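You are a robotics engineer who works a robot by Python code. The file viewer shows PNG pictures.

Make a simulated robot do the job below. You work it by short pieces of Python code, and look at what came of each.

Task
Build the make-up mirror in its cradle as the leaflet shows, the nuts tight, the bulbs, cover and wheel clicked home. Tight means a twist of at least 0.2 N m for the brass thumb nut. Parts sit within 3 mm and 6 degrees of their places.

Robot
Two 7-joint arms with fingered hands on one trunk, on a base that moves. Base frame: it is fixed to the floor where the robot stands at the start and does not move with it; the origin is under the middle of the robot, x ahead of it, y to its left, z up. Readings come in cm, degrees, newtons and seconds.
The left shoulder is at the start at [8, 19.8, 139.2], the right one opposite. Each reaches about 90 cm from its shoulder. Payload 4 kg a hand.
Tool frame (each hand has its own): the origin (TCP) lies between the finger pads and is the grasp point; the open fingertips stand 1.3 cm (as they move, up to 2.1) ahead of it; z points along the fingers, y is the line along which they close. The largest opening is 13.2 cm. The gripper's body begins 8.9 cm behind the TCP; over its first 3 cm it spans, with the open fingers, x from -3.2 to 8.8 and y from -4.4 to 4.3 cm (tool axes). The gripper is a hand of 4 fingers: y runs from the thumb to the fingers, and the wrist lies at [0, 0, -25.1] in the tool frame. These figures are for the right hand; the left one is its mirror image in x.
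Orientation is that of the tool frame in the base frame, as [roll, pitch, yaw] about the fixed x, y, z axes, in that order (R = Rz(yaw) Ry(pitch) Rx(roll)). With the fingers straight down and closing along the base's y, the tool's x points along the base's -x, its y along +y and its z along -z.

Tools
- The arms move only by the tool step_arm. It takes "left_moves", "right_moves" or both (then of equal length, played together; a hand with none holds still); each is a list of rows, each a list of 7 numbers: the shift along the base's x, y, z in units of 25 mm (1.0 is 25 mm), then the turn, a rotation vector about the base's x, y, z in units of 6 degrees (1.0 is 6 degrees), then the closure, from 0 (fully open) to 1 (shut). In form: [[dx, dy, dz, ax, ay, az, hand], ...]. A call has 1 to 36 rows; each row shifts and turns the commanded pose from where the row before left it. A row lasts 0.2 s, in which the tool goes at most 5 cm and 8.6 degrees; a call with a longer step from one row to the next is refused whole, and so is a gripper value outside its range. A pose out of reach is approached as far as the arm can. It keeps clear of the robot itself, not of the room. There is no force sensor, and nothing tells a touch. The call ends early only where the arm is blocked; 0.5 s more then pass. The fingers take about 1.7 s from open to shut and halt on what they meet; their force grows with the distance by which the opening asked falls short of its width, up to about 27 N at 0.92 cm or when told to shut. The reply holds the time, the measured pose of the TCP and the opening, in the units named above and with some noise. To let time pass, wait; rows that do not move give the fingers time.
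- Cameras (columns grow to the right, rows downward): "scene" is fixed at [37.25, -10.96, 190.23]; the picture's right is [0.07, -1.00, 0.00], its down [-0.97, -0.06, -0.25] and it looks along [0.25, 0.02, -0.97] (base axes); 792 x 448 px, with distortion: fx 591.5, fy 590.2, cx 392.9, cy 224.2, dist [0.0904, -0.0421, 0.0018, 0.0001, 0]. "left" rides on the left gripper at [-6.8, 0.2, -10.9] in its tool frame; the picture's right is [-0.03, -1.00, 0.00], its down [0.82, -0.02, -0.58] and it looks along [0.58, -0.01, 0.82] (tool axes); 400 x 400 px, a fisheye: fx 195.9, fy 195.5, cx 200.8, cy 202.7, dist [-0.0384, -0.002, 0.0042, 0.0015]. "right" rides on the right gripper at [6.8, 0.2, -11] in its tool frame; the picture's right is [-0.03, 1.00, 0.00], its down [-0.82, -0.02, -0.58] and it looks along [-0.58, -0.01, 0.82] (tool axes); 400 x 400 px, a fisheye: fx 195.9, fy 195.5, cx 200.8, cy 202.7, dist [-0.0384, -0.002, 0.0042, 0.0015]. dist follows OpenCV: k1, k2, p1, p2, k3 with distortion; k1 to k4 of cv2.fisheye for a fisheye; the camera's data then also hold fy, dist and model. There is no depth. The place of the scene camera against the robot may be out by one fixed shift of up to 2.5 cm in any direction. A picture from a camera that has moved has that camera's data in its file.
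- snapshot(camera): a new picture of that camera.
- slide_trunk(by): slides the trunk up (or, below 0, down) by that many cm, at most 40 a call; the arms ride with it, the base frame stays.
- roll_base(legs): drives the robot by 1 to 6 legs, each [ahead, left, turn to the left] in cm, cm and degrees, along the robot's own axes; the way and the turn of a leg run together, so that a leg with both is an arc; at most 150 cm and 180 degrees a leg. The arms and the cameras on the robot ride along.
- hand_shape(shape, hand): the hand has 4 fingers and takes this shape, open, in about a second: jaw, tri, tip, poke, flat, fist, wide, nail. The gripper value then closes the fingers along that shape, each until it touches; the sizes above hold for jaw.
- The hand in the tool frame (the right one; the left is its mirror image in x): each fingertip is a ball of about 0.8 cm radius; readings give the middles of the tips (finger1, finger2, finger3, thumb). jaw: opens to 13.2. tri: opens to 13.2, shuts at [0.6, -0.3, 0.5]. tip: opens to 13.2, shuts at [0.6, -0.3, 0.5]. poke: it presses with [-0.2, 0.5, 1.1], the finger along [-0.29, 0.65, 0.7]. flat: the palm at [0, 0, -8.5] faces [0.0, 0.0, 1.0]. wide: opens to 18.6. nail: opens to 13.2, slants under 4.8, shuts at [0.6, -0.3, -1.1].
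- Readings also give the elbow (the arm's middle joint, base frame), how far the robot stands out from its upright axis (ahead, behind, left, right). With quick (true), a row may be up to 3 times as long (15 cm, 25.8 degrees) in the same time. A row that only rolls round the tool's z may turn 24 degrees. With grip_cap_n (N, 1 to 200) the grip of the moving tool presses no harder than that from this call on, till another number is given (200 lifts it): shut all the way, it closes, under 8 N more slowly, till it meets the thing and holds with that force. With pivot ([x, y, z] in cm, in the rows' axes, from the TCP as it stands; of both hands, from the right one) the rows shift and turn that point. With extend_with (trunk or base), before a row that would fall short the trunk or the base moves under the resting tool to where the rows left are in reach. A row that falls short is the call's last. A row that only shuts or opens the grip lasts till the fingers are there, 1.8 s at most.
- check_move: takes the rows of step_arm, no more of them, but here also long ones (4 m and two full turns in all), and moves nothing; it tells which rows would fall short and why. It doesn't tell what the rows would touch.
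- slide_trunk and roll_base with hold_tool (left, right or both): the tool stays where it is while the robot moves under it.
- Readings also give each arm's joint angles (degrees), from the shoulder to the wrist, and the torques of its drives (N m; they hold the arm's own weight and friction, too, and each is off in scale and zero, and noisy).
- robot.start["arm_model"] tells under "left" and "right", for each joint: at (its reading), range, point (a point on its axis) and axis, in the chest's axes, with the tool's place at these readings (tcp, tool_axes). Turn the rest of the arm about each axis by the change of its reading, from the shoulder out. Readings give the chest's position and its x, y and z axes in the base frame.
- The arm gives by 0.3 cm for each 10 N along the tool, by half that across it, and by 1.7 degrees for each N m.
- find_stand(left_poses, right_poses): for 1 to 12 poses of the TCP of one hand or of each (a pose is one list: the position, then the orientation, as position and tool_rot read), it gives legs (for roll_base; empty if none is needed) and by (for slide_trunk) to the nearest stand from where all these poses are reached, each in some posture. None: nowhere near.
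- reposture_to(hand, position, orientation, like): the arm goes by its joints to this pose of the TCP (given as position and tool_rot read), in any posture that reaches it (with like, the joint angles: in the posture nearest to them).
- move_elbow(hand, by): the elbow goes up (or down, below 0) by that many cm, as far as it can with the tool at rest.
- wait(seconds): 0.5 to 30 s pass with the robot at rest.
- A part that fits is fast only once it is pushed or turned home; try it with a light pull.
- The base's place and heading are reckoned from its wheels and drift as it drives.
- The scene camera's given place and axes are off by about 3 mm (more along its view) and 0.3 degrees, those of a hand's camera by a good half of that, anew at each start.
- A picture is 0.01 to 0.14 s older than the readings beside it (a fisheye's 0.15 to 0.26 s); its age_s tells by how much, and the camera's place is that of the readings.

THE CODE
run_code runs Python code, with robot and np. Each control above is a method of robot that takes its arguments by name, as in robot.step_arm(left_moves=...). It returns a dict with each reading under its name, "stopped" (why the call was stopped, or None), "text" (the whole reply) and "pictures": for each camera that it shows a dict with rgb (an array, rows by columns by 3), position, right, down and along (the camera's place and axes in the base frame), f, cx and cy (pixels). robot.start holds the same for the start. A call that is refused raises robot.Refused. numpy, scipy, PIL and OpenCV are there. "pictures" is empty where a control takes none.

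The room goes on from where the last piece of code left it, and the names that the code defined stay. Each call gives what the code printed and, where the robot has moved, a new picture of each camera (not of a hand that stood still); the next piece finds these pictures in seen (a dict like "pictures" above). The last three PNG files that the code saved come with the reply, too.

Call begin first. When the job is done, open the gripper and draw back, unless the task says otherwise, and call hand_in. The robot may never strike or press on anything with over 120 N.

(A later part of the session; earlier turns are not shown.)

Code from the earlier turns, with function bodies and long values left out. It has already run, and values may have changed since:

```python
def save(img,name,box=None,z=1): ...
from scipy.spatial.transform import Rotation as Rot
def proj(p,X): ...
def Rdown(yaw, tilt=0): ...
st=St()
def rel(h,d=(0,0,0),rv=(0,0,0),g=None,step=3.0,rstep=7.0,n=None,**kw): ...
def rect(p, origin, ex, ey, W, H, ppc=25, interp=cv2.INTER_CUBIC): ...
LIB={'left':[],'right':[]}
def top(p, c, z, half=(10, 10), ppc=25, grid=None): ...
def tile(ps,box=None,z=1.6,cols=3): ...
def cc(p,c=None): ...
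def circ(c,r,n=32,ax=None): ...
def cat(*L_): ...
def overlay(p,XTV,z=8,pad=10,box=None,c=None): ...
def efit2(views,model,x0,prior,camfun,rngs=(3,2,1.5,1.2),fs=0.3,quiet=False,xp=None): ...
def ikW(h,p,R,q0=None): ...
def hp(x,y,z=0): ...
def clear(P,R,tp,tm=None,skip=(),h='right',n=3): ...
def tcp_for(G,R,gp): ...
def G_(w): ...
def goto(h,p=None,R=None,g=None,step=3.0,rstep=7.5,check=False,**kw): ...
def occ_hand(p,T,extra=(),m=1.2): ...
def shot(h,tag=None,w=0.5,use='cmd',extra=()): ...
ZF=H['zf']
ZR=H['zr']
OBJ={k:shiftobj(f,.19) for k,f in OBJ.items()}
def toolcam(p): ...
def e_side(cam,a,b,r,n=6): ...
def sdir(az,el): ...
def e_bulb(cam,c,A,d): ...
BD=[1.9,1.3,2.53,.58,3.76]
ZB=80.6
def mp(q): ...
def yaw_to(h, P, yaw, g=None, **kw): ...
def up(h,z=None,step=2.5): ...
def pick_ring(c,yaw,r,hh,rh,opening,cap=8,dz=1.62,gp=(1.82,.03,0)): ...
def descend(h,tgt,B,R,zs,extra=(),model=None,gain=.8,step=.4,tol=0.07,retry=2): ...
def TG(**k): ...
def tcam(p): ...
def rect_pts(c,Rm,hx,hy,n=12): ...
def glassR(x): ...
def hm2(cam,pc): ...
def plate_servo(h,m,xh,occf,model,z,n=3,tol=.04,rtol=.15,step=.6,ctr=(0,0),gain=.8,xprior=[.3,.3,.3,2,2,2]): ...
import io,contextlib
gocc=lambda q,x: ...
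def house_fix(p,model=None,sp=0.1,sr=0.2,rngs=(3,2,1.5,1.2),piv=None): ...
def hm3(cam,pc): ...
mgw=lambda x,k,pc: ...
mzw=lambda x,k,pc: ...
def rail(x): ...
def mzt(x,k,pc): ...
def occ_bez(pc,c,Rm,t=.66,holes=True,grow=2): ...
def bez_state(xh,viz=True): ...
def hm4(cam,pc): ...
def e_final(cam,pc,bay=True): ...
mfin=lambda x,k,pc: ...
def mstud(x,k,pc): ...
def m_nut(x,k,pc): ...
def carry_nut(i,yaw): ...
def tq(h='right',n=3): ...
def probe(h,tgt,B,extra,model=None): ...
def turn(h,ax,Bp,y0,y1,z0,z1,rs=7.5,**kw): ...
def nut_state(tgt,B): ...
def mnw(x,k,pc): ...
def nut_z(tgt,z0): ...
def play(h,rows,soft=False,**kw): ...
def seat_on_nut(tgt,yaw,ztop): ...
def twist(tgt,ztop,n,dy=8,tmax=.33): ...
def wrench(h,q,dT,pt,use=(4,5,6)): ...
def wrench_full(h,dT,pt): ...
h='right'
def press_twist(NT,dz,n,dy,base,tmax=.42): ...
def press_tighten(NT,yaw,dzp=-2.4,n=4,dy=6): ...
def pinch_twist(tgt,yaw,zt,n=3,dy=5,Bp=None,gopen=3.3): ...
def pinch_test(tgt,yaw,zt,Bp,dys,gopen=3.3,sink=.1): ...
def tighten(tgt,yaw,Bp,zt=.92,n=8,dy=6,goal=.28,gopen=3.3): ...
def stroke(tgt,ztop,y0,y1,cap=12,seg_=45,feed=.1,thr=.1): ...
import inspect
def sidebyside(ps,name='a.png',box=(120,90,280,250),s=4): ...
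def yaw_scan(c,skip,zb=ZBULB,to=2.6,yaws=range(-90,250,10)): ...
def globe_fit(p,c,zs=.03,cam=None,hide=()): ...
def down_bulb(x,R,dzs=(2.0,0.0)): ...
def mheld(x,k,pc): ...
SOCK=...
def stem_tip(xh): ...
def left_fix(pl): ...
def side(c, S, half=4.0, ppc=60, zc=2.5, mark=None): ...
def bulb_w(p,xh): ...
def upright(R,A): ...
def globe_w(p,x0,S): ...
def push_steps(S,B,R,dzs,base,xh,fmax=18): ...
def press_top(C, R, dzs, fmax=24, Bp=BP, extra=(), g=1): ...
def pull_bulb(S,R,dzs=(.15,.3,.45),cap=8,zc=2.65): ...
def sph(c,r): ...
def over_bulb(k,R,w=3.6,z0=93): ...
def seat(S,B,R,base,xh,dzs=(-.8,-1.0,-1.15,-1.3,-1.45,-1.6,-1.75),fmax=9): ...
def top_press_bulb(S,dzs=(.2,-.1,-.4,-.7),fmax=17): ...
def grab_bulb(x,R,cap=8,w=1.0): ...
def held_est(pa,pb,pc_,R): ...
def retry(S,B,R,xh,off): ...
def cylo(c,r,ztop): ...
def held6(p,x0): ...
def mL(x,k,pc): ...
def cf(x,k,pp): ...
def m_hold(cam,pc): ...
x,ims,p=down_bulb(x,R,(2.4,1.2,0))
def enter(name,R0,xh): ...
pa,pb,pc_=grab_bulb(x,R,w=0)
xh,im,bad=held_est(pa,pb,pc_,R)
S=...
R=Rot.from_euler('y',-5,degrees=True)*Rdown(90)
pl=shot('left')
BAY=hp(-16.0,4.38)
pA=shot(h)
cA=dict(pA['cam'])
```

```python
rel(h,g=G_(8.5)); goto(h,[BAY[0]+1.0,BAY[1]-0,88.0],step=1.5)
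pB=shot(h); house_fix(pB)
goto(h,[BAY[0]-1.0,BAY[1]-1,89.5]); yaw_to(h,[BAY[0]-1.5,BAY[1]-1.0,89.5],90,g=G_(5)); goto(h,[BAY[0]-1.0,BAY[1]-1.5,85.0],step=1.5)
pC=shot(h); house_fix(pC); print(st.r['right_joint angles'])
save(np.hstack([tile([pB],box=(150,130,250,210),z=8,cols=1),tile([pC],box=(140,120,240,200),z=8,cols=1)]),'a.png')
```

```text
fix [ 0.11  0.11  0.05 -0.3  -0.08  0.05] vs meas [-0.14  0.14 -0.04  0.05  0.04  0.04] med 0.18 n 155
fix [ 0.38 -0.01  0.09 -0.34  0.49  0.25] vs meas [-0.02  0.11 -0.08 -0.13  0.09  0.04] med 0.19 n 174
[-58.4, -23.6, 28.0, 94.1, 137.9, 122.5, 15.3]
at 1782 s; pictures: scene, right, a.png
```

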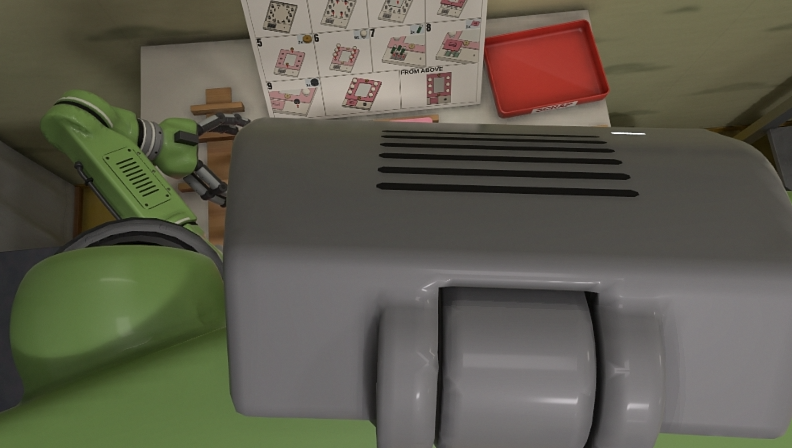

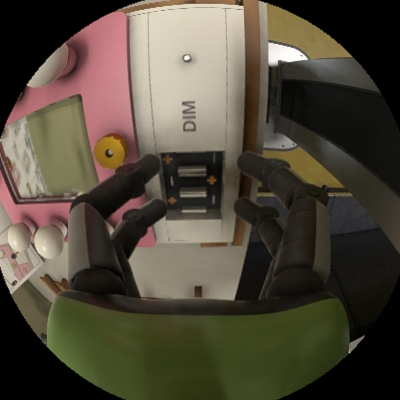

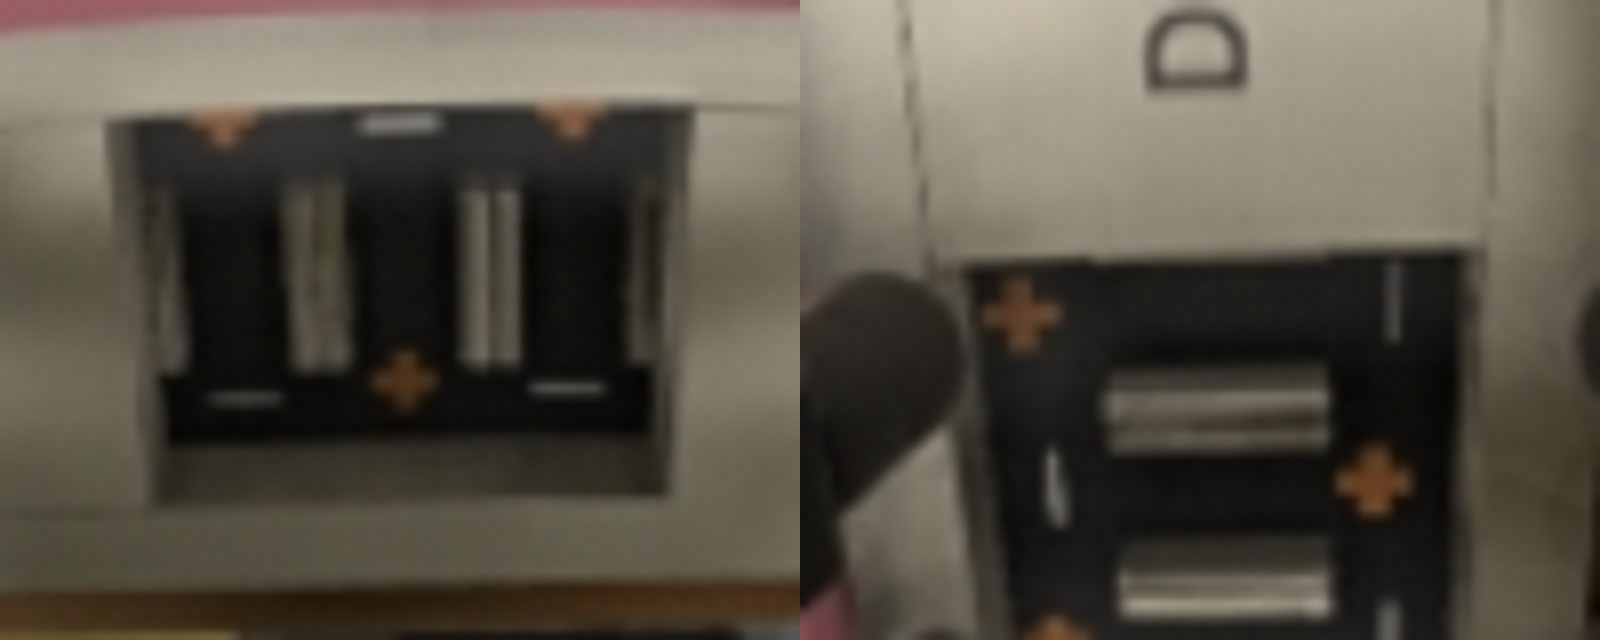

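```python
cC=dict(pC['cam']); print('cam',cC['position'],cA['position'])
im=top(cC,BAY[:2],ZF,half=(3.2,4.4),ppc=110,grid=.5); im=np.clip((im/255.)**.6*255,0,255).astype(np.uint8)
im2=top(cA,BAY[:2],ZF,half=(3.2,4.4),ppc=110,grid=.5); im2=np.clip((im2/255.)**.6*255,0,255).astype(np.uint8)
save(np.vstack([im,im2]),'a.png')
# best stored views of the leaflet's lower rows
def leaf_pt(v,s): return np.array([84.9+.5*s,v,80.5+.866*s])
def leaf_view(v,s,half=5,ppc=60,n=1):
    c=leaf_pt(v,s); best=[]
    for hh in LIB:
        for p_ in LIB[hh]:
            try:
                pc=cc(mp(p_)); d=c-pc['position']; D=np.linalg.norm(d); ca=d@pc['along']/D; inc=abs(d@np.array([.866,0,-.5]))/D
                uv=proj(pc,c[None])[0]
                if ca>.55 and uv[1]<150 and 30<uv[0]<370: best.append((inc*(.5+.5*ca)/D,id(p_),pc))
            except Exception as e: pass
    best.sort(key=lambda b:-b[0]); 
    return [rect(b[2],leaf_pt(v+half,s+half),[0,-1,0],[-.5,0,-.866],2*half,2*half,ppc) for b in best[:n]]
save(np.hstack(leaf_view(-5,5,6,50)+leaf_view(-18,5,6,50)+leaf_view(-31,5,6,50)),'b.png')
save(np.hstack(leaf_view(-23,14,6,70)+leaf_view(-33,14,6,70)),'c.png')
```

```text
cam [ 53.45 -22.17  96.28] [ 56.93 -13.84  96.78]
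at 1782 s; pictures: a.png, b.png, c.png
```

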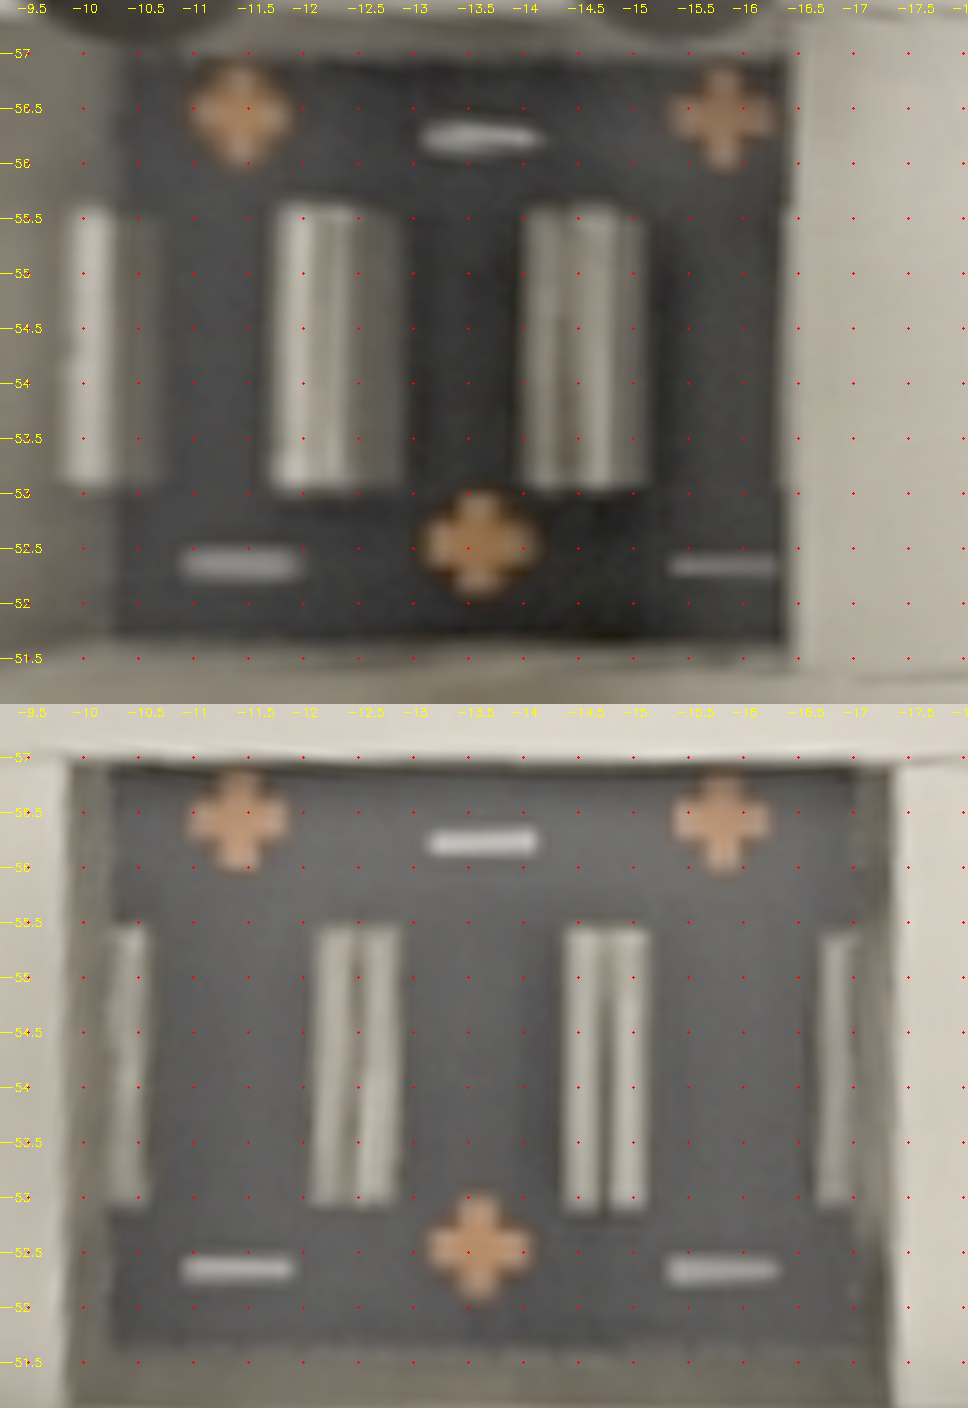

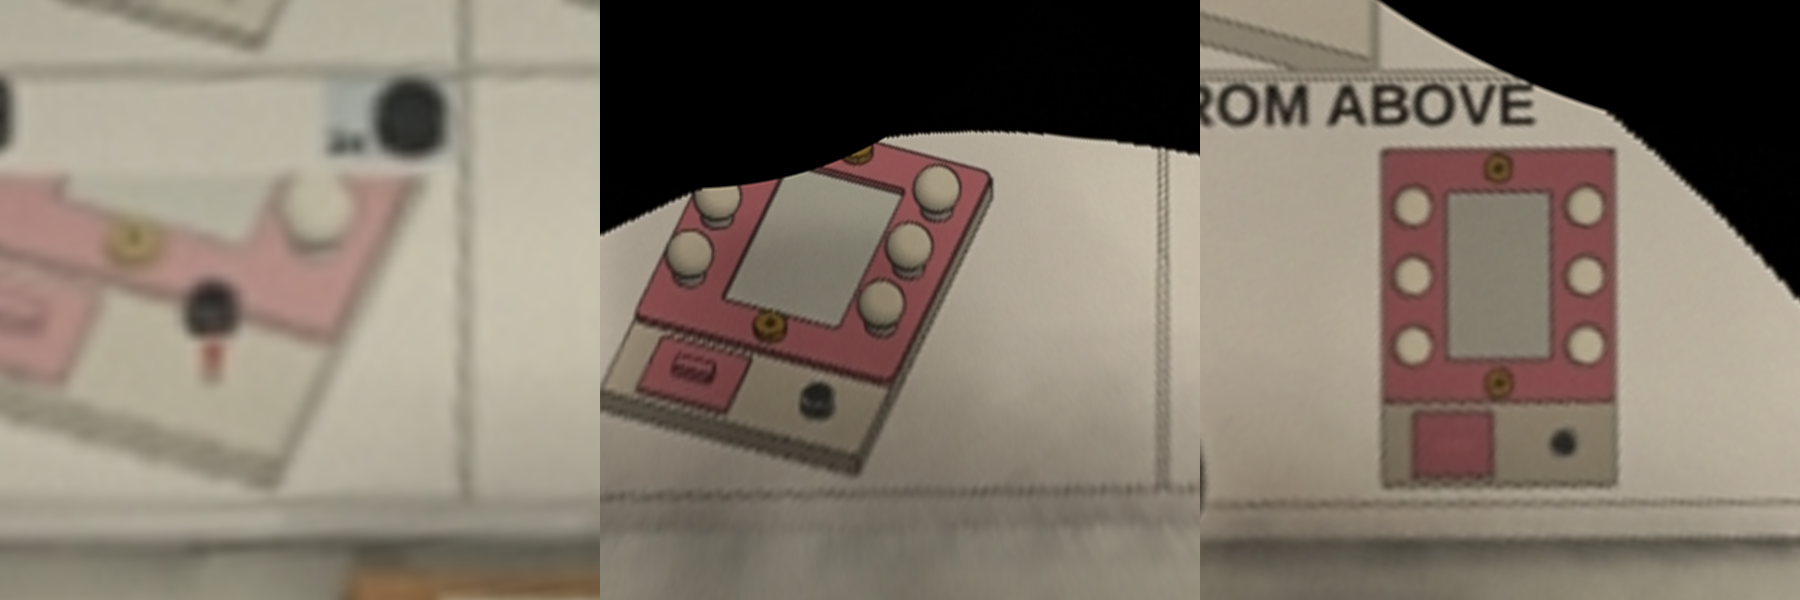

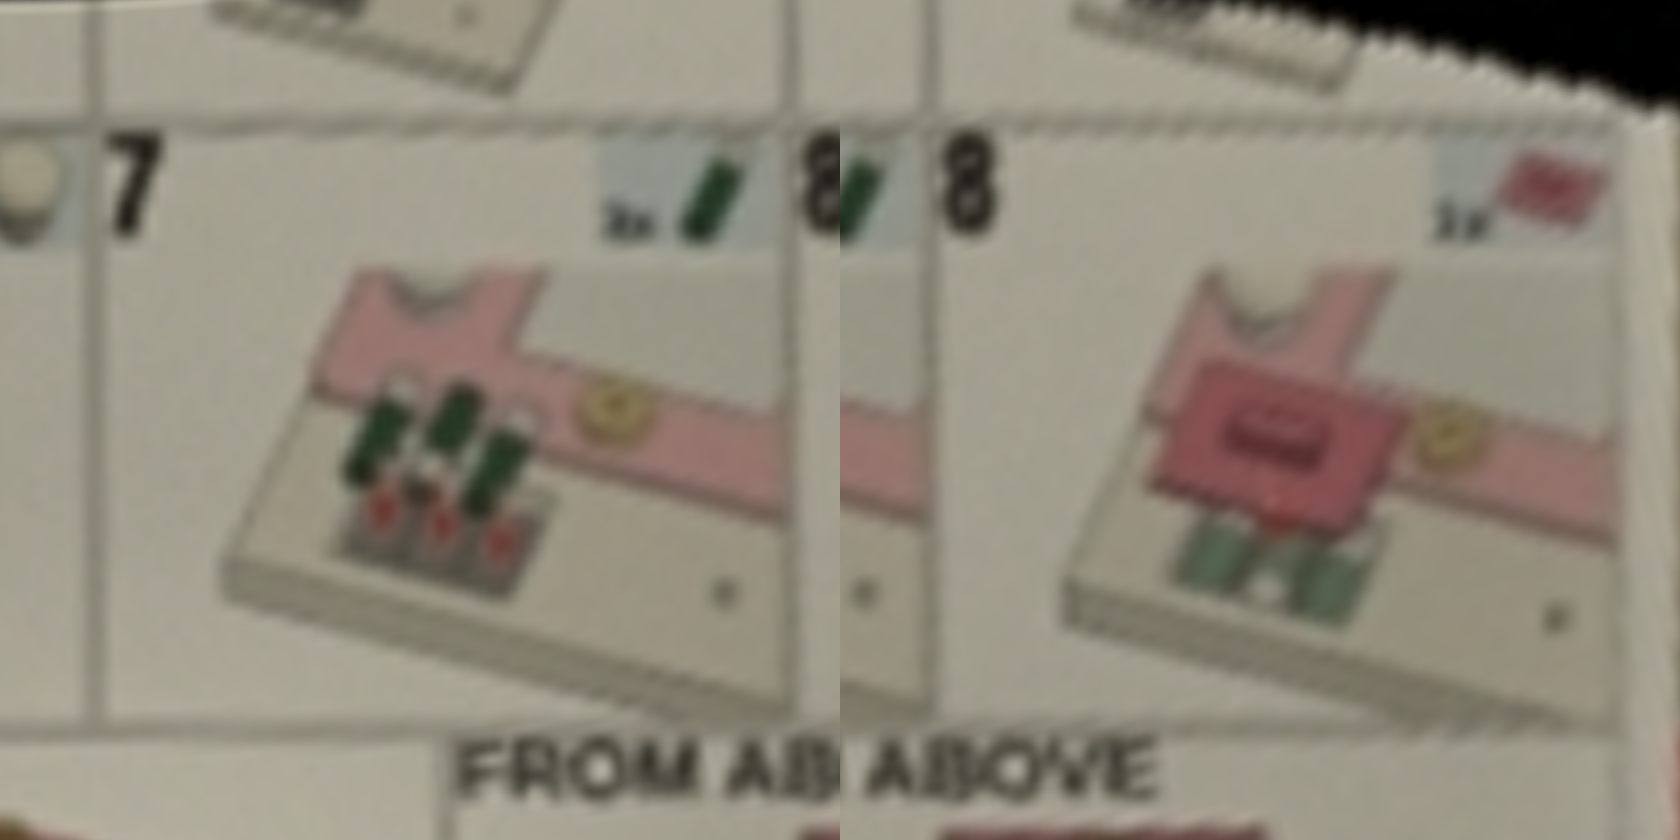

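```python
SLOT={'L':np.array([54.29,-11.42,ZF+.72]),'M':np.array([54.28,-13.62,ZF+.72]),'R':np.array([54.27,-15.82,ZF+.72])}
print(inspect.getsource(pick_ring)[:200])
up(h,92,step=2); goto(h,[58,-30,92]); 
print(goto(h,[62,-47,90],check=True)[:200]); goto(h,[64,-46,90],g=G_(6)); p1=shot(h); print(st.r['right_joint angles'])
c1=cc(mp(p1)); save(top(c1,(60,-49),81.3,half=(10,13),ppc=45,grid=2),'a.png')
```

```text
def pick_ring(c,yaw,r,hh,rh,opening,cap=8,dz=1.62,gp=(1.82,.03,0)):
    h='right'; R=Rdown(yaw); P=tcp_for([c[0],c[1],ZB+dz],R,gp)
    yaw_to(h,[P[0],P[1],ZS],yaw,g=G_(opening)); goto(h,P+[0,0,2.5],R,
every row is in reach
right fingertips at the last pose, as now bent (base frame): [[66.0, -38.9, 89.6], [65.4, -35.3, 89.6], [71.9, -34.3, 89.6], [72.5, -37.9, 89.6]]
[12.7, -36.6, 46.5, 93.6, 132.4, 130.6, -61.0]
at 1787 s; pictures: scene, right, a.png
```

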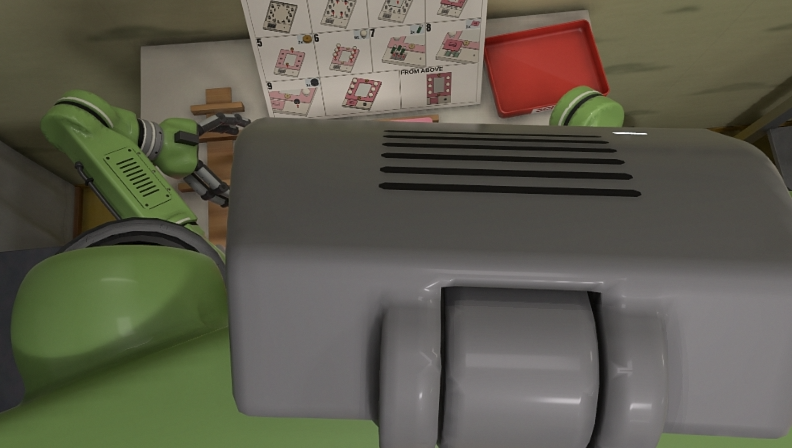

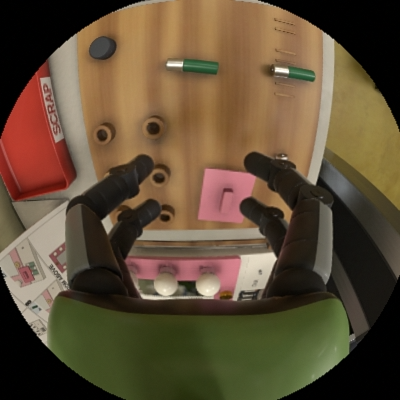

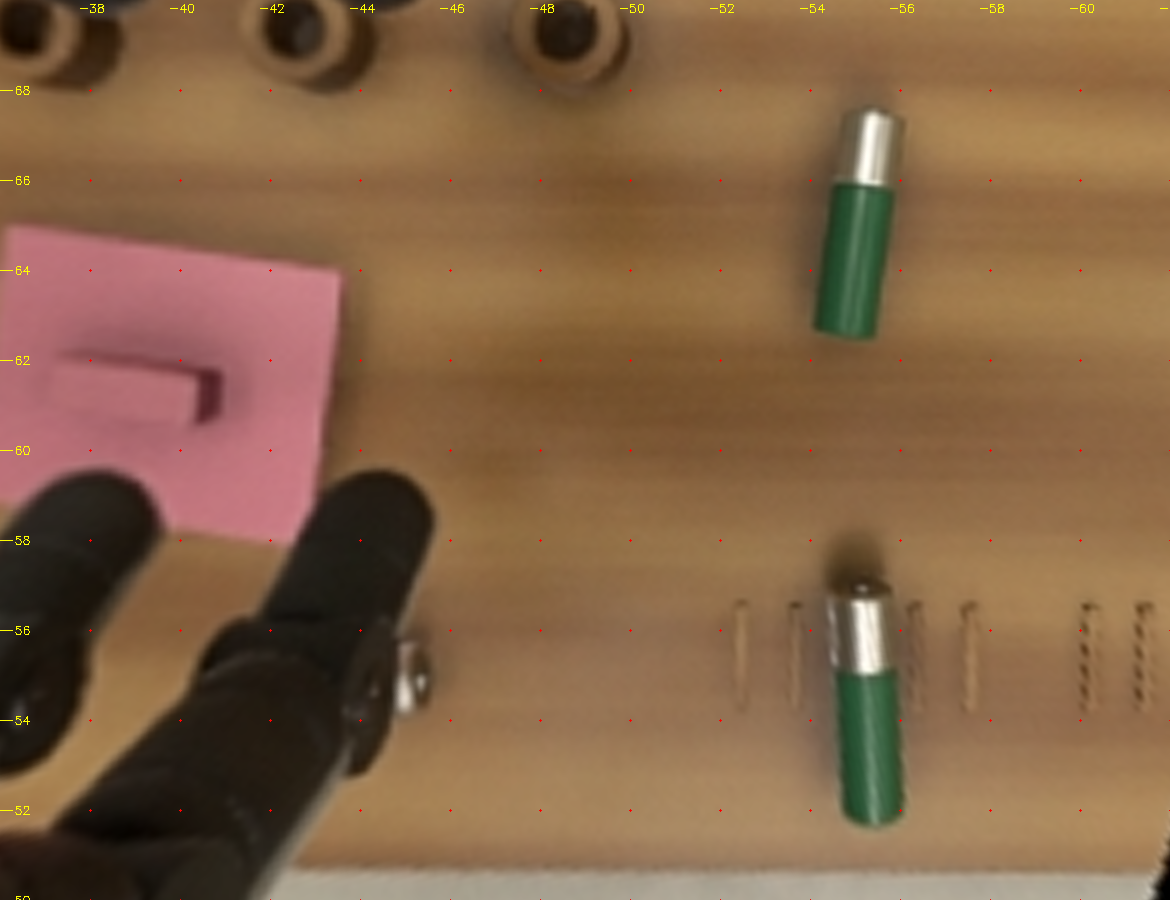

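```python
for nm,c,yaws in (('bat3',(65.05,-55.1),(-7,173)),('bat2',(54.2,-55.25),(3,183)),('bat1',(54.75,-43),(97,-83))):
    for y in yaws:
        q=ikW(h,[*c,82.3],Rdown(y)); print(nm,y,np.round(q[0]),round(q[1],2))
def e_bat(cam,c,A,L=4.9,r=.715):
    c=np.array(c,float); o=[e_side(cam,c-A*(L/2-.1),c+A*(L/2-.1),r,10)]
    for sg in(-1,1):
        X,T,N=circ(c+sg*A*L/2,r,24,A); vv=cam-X; f=(N*vv).sum(1); fa=(vv@A)*sg>0; o.append((X,T,np.where(fa,f<0,f>0)))
    return cat(*o)
mbat=lambda x,k,pc: e_bat(pc['position'],x[:3],sdir(x[3],x[4]),x[5],x[6])
yaw_to(h,[65.05,-55.1,88],-7,g=G_(3.0)); goto(h,[65.05,-55.1,85.5],step=1.5); p=shot(h); print(st.r['right_joint angles'])
xb=efit2([p],mbat,[65.05,-55.1,ZB+.715,-7,0,4.95,.715],[.5,.5,.03,5,.3,.2,.02],lambda x,k,p:cc(p),rngs=(5,3,2,1.5,1.2)); print(xb,p['dev'])
save(overlay(p,mbat(xb,0,cc(p)),z=700,pad=20),'a.png')
```

```text
bat3 -7 [ 30. -21.  29.  85. 142. 114.  29.] 0.0
bat3 173 [  30.  -27.   42.   75.  145.  110. -148.] 0.0
bat2 3 [ 44. -37.  31.  97. 144. 110.   7.] 0.0
bat2 183 [  44.  -45.   46.   86.  147.  105. -171.] 0.0
bat1 97 [ 11. -49.  33. 102. 147. 104. -51.] 0.0
bat1 -83 [ 11. -43.  23. 109. 146. 107. 127.] 0.0
[29.0, -19.1, 27.1, 91.1, 137.5, 123.1, 24.8]
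fit n 32 med|r| 0.09
[ 65.04 -55.25  81.32  -8.14   0.04   5.44   0.7 ] [ 0.64  0.03 -0.13  0.24  0.02 -0.07]
at 1792 s; pictures: scene, right, a.png
```

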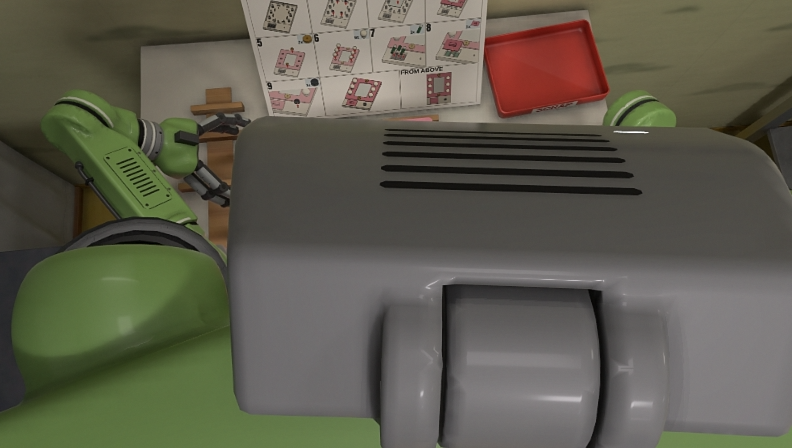

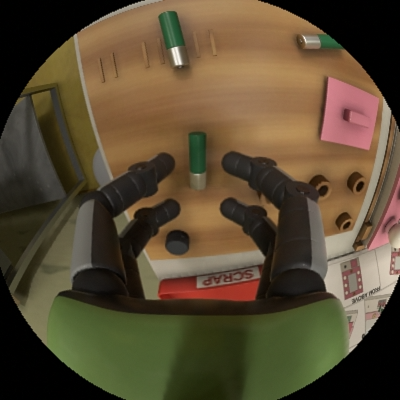

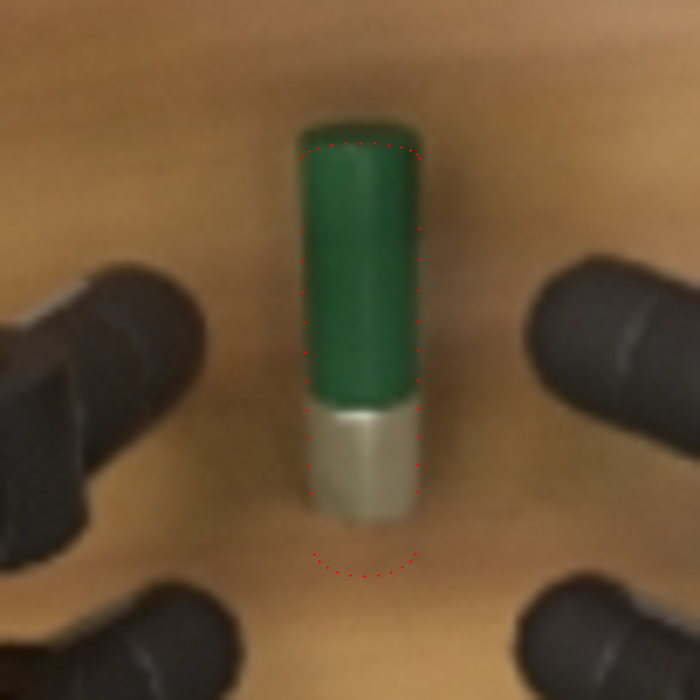

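```python
def resync(h,n=2):
    ps=[shot(h,use='meas') for _ in range(n)]; P=np.mean([q['meas'][0] for q in ps],0)
    st.cmd[h]=(P,st.cmd[h][1]); return shot(h)
p=resync(h)
xb=efit2([p],mbat,[65.05,-55.15,ZB+.715,-8,0,4.95,.71],[.5,.5,.03,5,.3,.1,.02],lambda x,k,p:cc(p),rngs=(3,2,1.5,1.2)); print(xb,p['dev'])
save(overlay(p,mbat(xb,0,cc(p)),z=700,pad=10),'a.png')
```

```text
fit n 43 med|r| 0.12
[ 65.08 -55.12  81.31  -8.3   -0.01   4.85   0.69] [ 0.   -0.    0.    0.24  0.02 -0.07]
at 1793 s; pictures: scene, a.png
```

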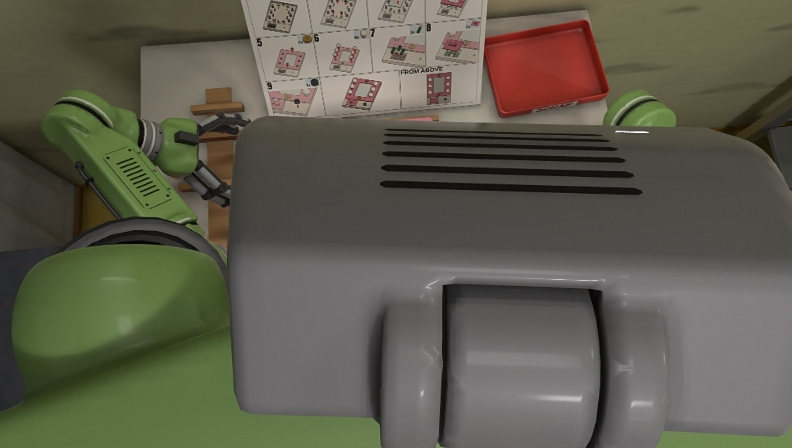

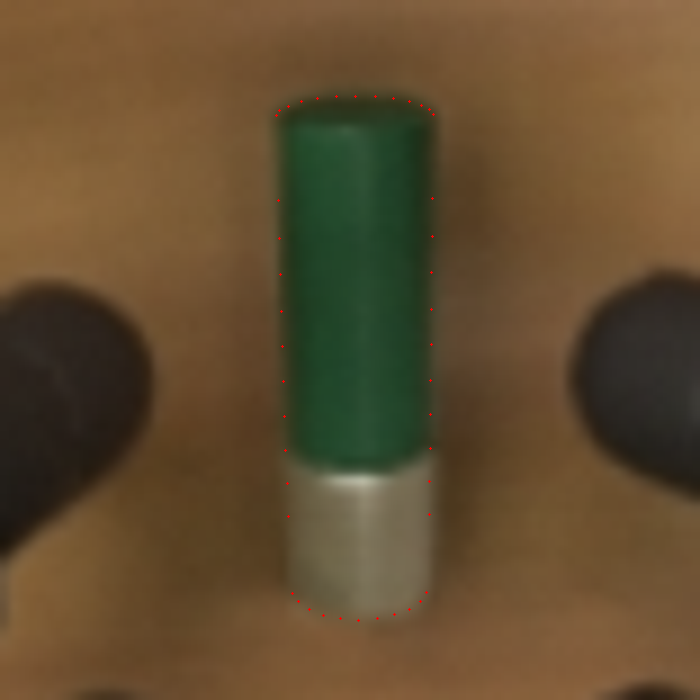

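```python
def over_bat(xb,yaw,zs,off=0.):
    R=Rdown(yaw); gp=np.array([off,.05,0]); base=None
    for z in zs:
        goto(h,tcp_for([xb[0],xb[1],z],R,gp),R,step=.6); p=shot(h)
        if base is None: base=tq(h,2)
        xn=efit2([p],mbat,xb,[.3,.3,.05,2,.3,.03,.005],lambda x,k,p:cc(p),rngs=(2.5,1.5,1.2),quiet=True)
        F=wrench_full(h,tq(h,1)-base,st.cmd[h][0]); print(z,'bat',xn[:4],'med %.2f'%st.med,'dev',p['dev'][:3],'F',F[:3]); xb=np.r_[xn[:2],xb[2],xn[3],xb[4:]]
        if F[2]<-1.5: break
    return xb,p,base,z
xb[5:]=[4.87,.7]; st.yaw[h]=-8
xb,p,base,z=over_bat(xb,-8,[83.5,82.5,82.25,82.1,81.95,81.8]); print(p['tips']); save(overlay(p,mbat(xb,0,cc(p)),z=700,pad=20),'a.png')
```

```text
83.5 bat [ 65.19 -55.06  81.25  -8.33] med 0.13 dev [-0.06  0.03  0.13] F [-0.18  0.02  0.25]
82.5 bat [ 65.19 -55.11  81.28  -8.71] med 0.15 dev [-0.11  0.08  0.09] F [ 0.35  0.05 -0.48]
82.25 bat [ 65.21 -55.15  81.28  -8.39] med 0.11 dev [-0.13  0.11  0.06] F [-0.56 -0.09  0.58]
82.1 bat [ 65.22 -55.06  81.27  -8.12] med 0.13 dev [-0.18  0.06  0.07] F [ 0.28  0.21 -2.34]
[[ 1.78  2.24  0.5 ]
 [-1.73  2.16  0.55]
 [-1.77 -2.34  0.47]
 [ 1.87 -2.32  0.49]]
at 1801 s; pictures: scene, right, a.png
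```

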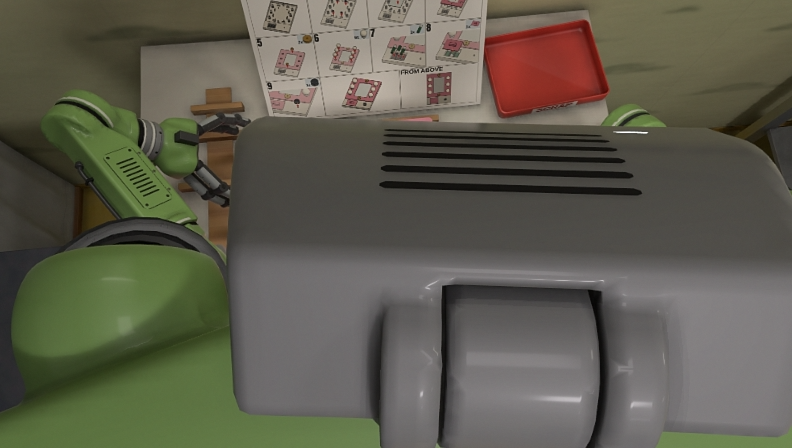

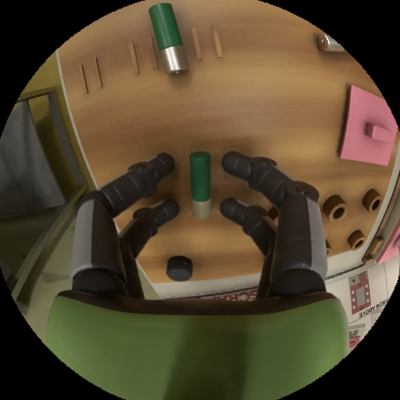

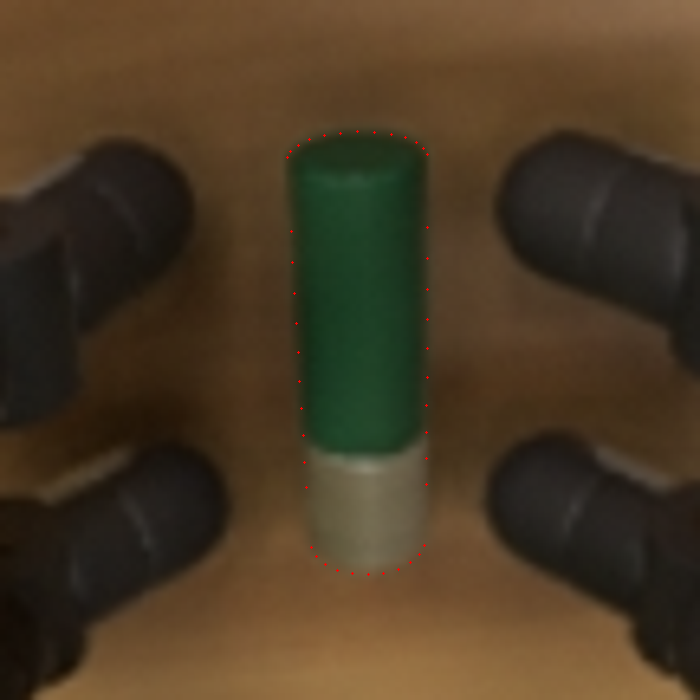

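```python
def held_bat(p,x0=None):
    q=toolcam(p); q['occ']=occ_hand(p,p['tips'],(),m=1.0)
    x=efit2([q],mbat,x0 if x0 is not None else [0,.05,.87,0,0,4.87,.7],[.3,.2,.05,2,1,.03,.005],lambda x,k,p:p,rngs=(3,2,1.5,1.2),quiet=True); print('held',x[:5],'med %.2f n %d'%(st.med,st.n),p['tips'][:,1])
    return x,overlay(q,mbat(x,0,q),z=500,box=(155,140,245,230))
rel(h,[0,0,.07]); rel(h,g=1,grip_cap_n=8); pb=shot(h); xh,im0=held_bat(pb)
rel(h,[0,0,2.4],step=.6); pc_=shot(h,w=1); xh,im=held_bat(pc_,xh); save(np.hstack([im0,im]),'a.png')
```

```text
held [-0.04  0.09  0.9  -0.36 -0.61] med 0.10 n 30 [ 1.28  1.27 -1.17 -1.25]
held [-0.05  0.11  0.91 -0.81 -0.23] med 0.13 n 28 [ 1.28  1.27 -1.17 -1.25]
at 1806 s; pictures: scene, right, a.png
```

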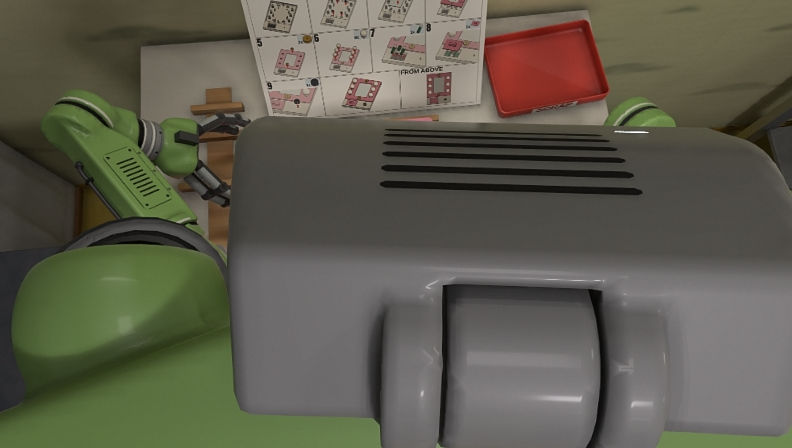

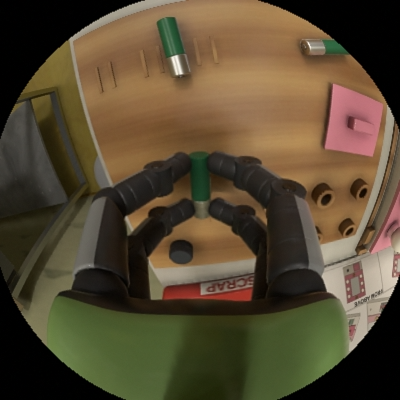

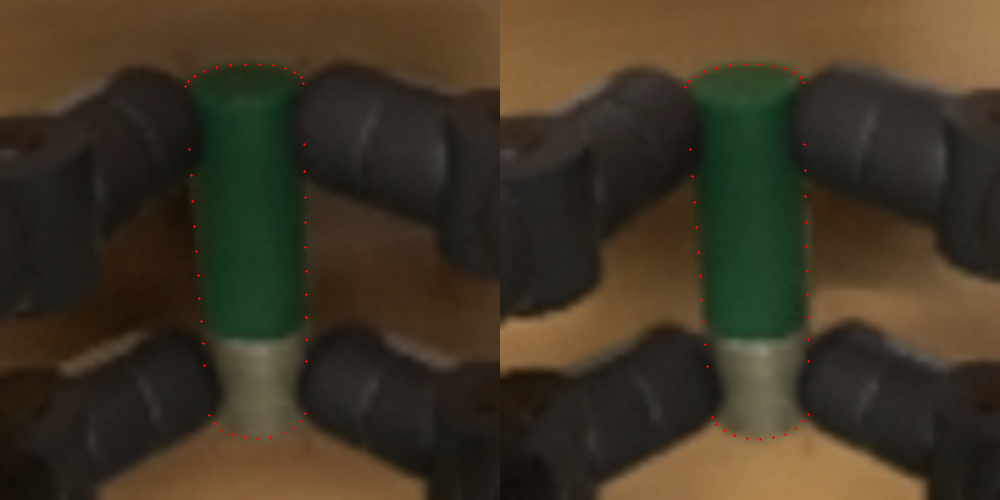

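```python
def to_bay(slot,xh,plus_side,roll=0.):
    # plus_side: +1 if the silver end is on the tool's +x side
    Bb=np.array(xh[:3])+[.06*plus_side,0,0]; R=Rot.from_euler('x',roll,degrees=True)*Rdown(180-.21+xh[3])
    up(h,90.5,step=1.5); y0=st.yaw[h]
    yaw_to(h,[64,-42,90.5],min(max(y0,60),150),step=2.5); yaw_to(h,[56,-26,90.5],150,step=2.5); T=SLOT[slot]
    P=tcp_for(T+[0,0,3.5],R,Bb); yaw_to(h,[P[0],P[1],89],180,step=2.5); goto(h,P,R,step=1.2)
    ex=[(a,xh[1],xh[2],.85) for a in (-2,-1,0,1,2)]
    for k in range(2):
        p,e,c=probe(h,T+[0,0,3.5],Bb,ex); print('err',e,'med %.2f n %d'%(st.med,st.n),p['d']); P_,R_=st.cmd[h]; st.cmd[h]=(P_+e*.9,R_); goto(h,P,R,step=.5)
    x2,im=held_bat(p,xh)
    return T,Bb,R,ex,x2,im
T,Bb,R,ex,x2,im=to_bay('M',xh,-1)
ims,e=descend(h,T,Bb,R,[2.4,1.8],extra=ex,tol=.06,retry=2); p=ims[-1]; print('yaw err',np.degrees((p['true'][1]*R.inv()).as_rotvec()),st.r['right_joint angles'])
save(np.hstack([im,tile([p],box=(150,130,250,230),z=5,cols=1)]),'a.png')
```

```text
err [-0.29  0.09  0.16] med 0.19 n 108 [-0.13  0.17  0.01  0.02 -0.01 -0.07]
err [ 0.    0.03 -0.  ] med 0.23 n 108 [-0.09  0.14  0.03  0.01 -0.04  0.07]
held [ 0.02  0.1   0.89 -1.1   0.34] med 0.31 n 28 [ 1.28  1.27 -1.17 -1.25]
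 dz 2.4 err [-0.16  0.01 -0.01] med 0.21
 dz 2.4 err [-0.02 -0.03 -0.09] med 0.19
 dz 1.8 err [0.1  0.07 0.04] med 0.20
 dz 1.8 err [ 0.03 -0.04 -0.08] med 0.20
yaw err [-0.2   0.14 -0.21] [-58.9, -25.3, 37.5, 81.9, 141.5, 115.6, -68.9]
at 1822 s; pictures: scene, right, a.png
```

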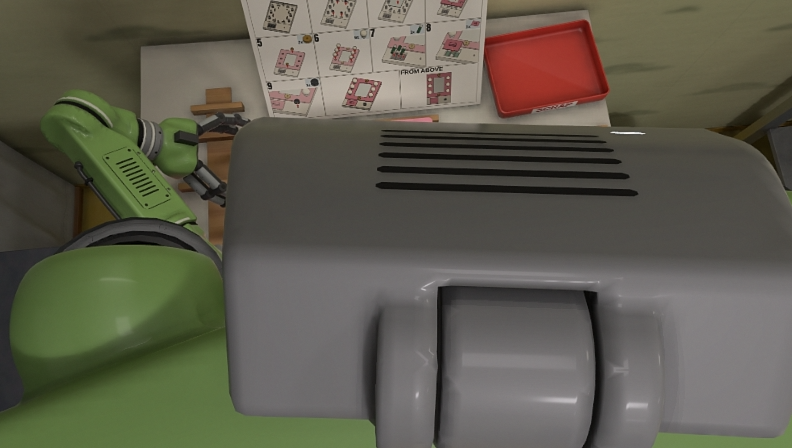

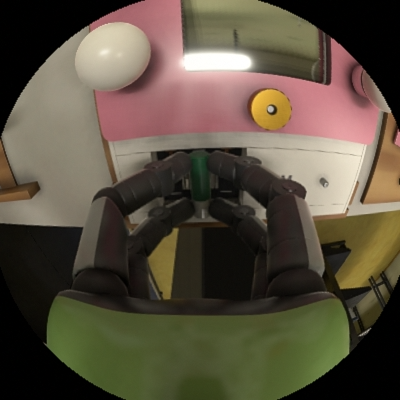

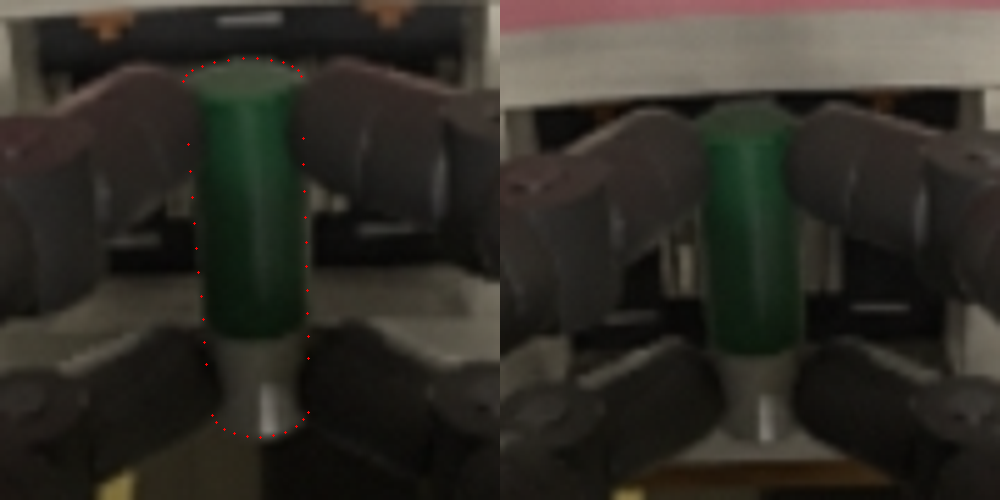

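```python
def lower(T,Bb,R,ex,dzs,fmax=1.6):
    base=tq(h,2)
    for dz in dzs:
        goto(h,tcp_for(T+[0,0,dz],R,Bb),R,step=.3); p,e,c=probe(h,T,Bb,ex); F=wrench_full(h,tq(h,1)-base,T); print(dz,'at',e,'F',F[:3],'med %.2f'%st.med)
        if F[2]<-fmax or np.linalg.norm(F[:2])>2.5: break
    return p,e,dz
p,e,dz=lower(T,Bb,R,ex,[1.45,1.15,.9,.7,.5,.35,.2])
x2,im=held_bat(p,xh); save(im,'a.png')
```

```text
1.45 at [ 0.02 -0.07  1.44] F [-0.11 -0.09 -0.66] med 0.18
1.15 at [-0.01 -0.07  1.03] F [0.14 0.03 0.12] med 0.20
0.9 at [-0.02 -0.01  0.85] F [ 0.26  0.11 -0.25] med 0.20
0.7 at [-0.04 -0.02  0.65] F [ 0.67 -0.1  -1.11] med 0.20
0.5 at [-0.06 -0.05  0.44] F [ 0.83  0.02 -0.1 ] med 0.18
0.35 at [-0.04 -0.09  0.38] F [ 1.4   0.03 -2.03] med 0.20
held [-0.14  0.08  0.96 -1.9  -2.1 ] med 0.32 n 28 [ 1.28  1.27 -1.17 -1.25]
at 1833 s; pictures: scene, right, a.png
```

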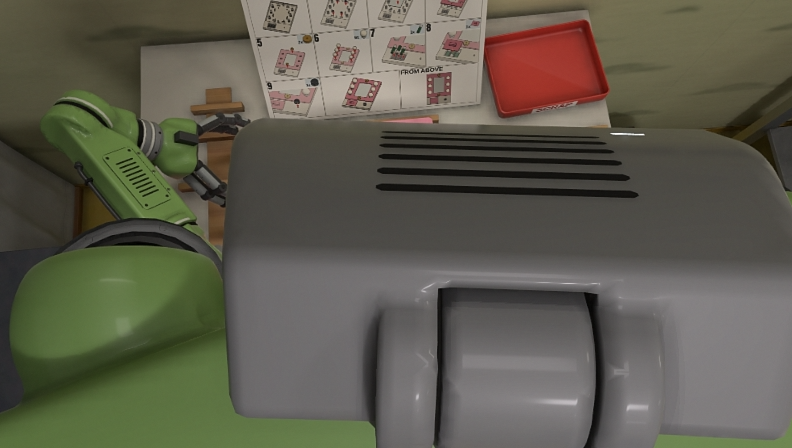

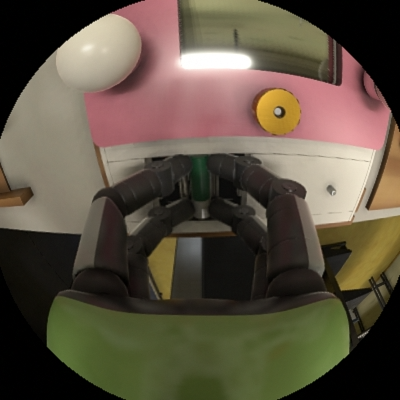

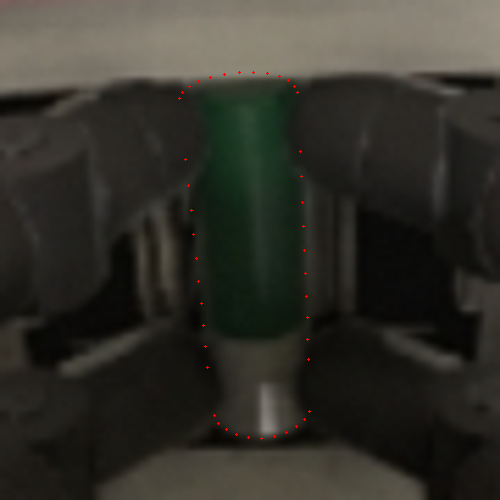

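```python
def bay_look():
    goto(h,[BAY[0]-4.5,BAY[1],86.0],Rdown(180),g=G_(7),step=1.5); p=shot(h)
    with contextlib.redirect_stdout(io.StringIO()): house_fix(p)
    return p
def bat_check(p,slots):
    q=dict(p['cam']); q['occ']=p['occ']
    for s in slots:
        x=efit2([q],mbat,[*SLOT[s],0,0,4.87,.7],[.2,.2,.1,3,1,.03,.005],lambda x,k,p:p,rngs=(2,1.5,1.2),quiet=True); print(s,x[:3]-SLOT[s],x[3:5],'med %.2f'%st.med)
    im=top(q,BAY[:2],ZF+.72,half=(3.6,4.6),ppc=90,grid=1); return np.clip((im/255.)**.7*255,0,255).astype(np.uint8)
goto(h,tcp_for(T+[0,0,.52],R,Bb),R,step=.3); rel(h,g=G_(1.75)); p1=shot(h); print(p1['tips'][:,1]); rel(h,[0,0,3],step=.6)
p=bay_look(); save(bat_check(p,'M'),'a.png')
```

```text
[ 1.43  1.49 -1.49 -1.61]
M [ 0.09  0.07 -0.13] [-0.51 -0.25] med 0.14
at 1839 s; pictures: scene, right, a.png
```

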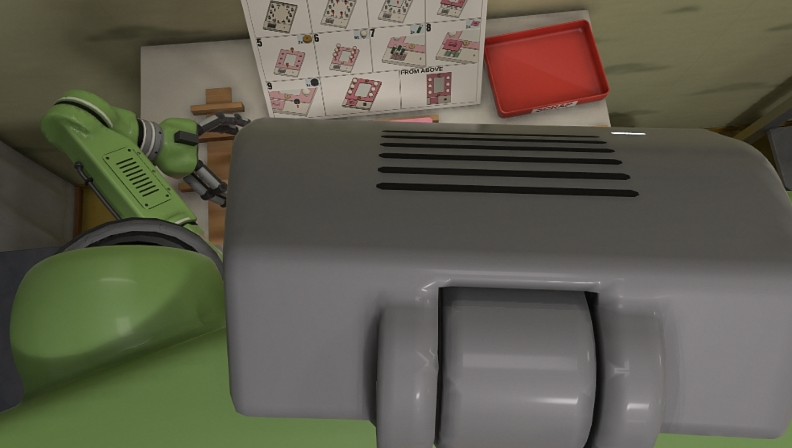

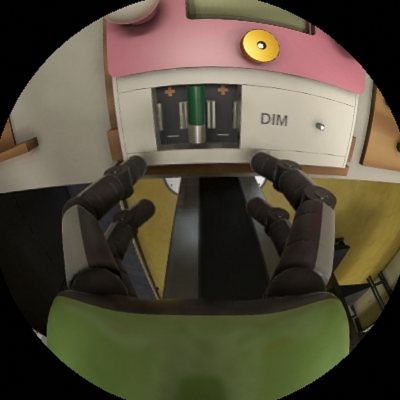

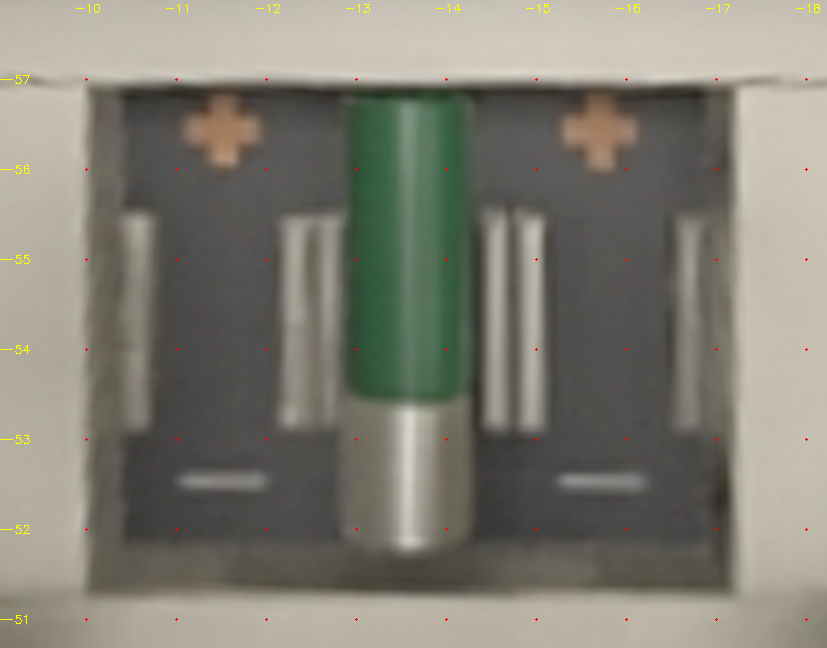

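```python
OBJ.pop('bat3')
up(h,90.5,step=2); yaw_to(h,[56,-26,90.5],130,g=G_(3)); yaw_to(h,[58,-40,89],97)
print(st.r['right_joint angles'],st.r['right_elbow'] if 'right_elbow' in st.r else [k for k in st.r])
print(goto(h,[54.75,-43,82.2],check=True)[:400])
```

```text
[0.9, -47.5, 39.7, 107.2, 136.9, 123.8, -51.7] [33.15, -34.92, 112.85]
right hand would fall short: row 2, 3 (row 2: the arm would meet the robot's body; short by 0.6 cm and 0.0 degrees; no clear posture reaches the last pose from here; it does with the base 0.0 cm ahead and 10.0 to the left; it does with the tool turned by [-7.0, -13.0, 0.0] degrees about the base axes; with extend_with the robot looks for a place from which the rows are in reach)
right fingertips a
at 1843 s; pictures: scene, right
```

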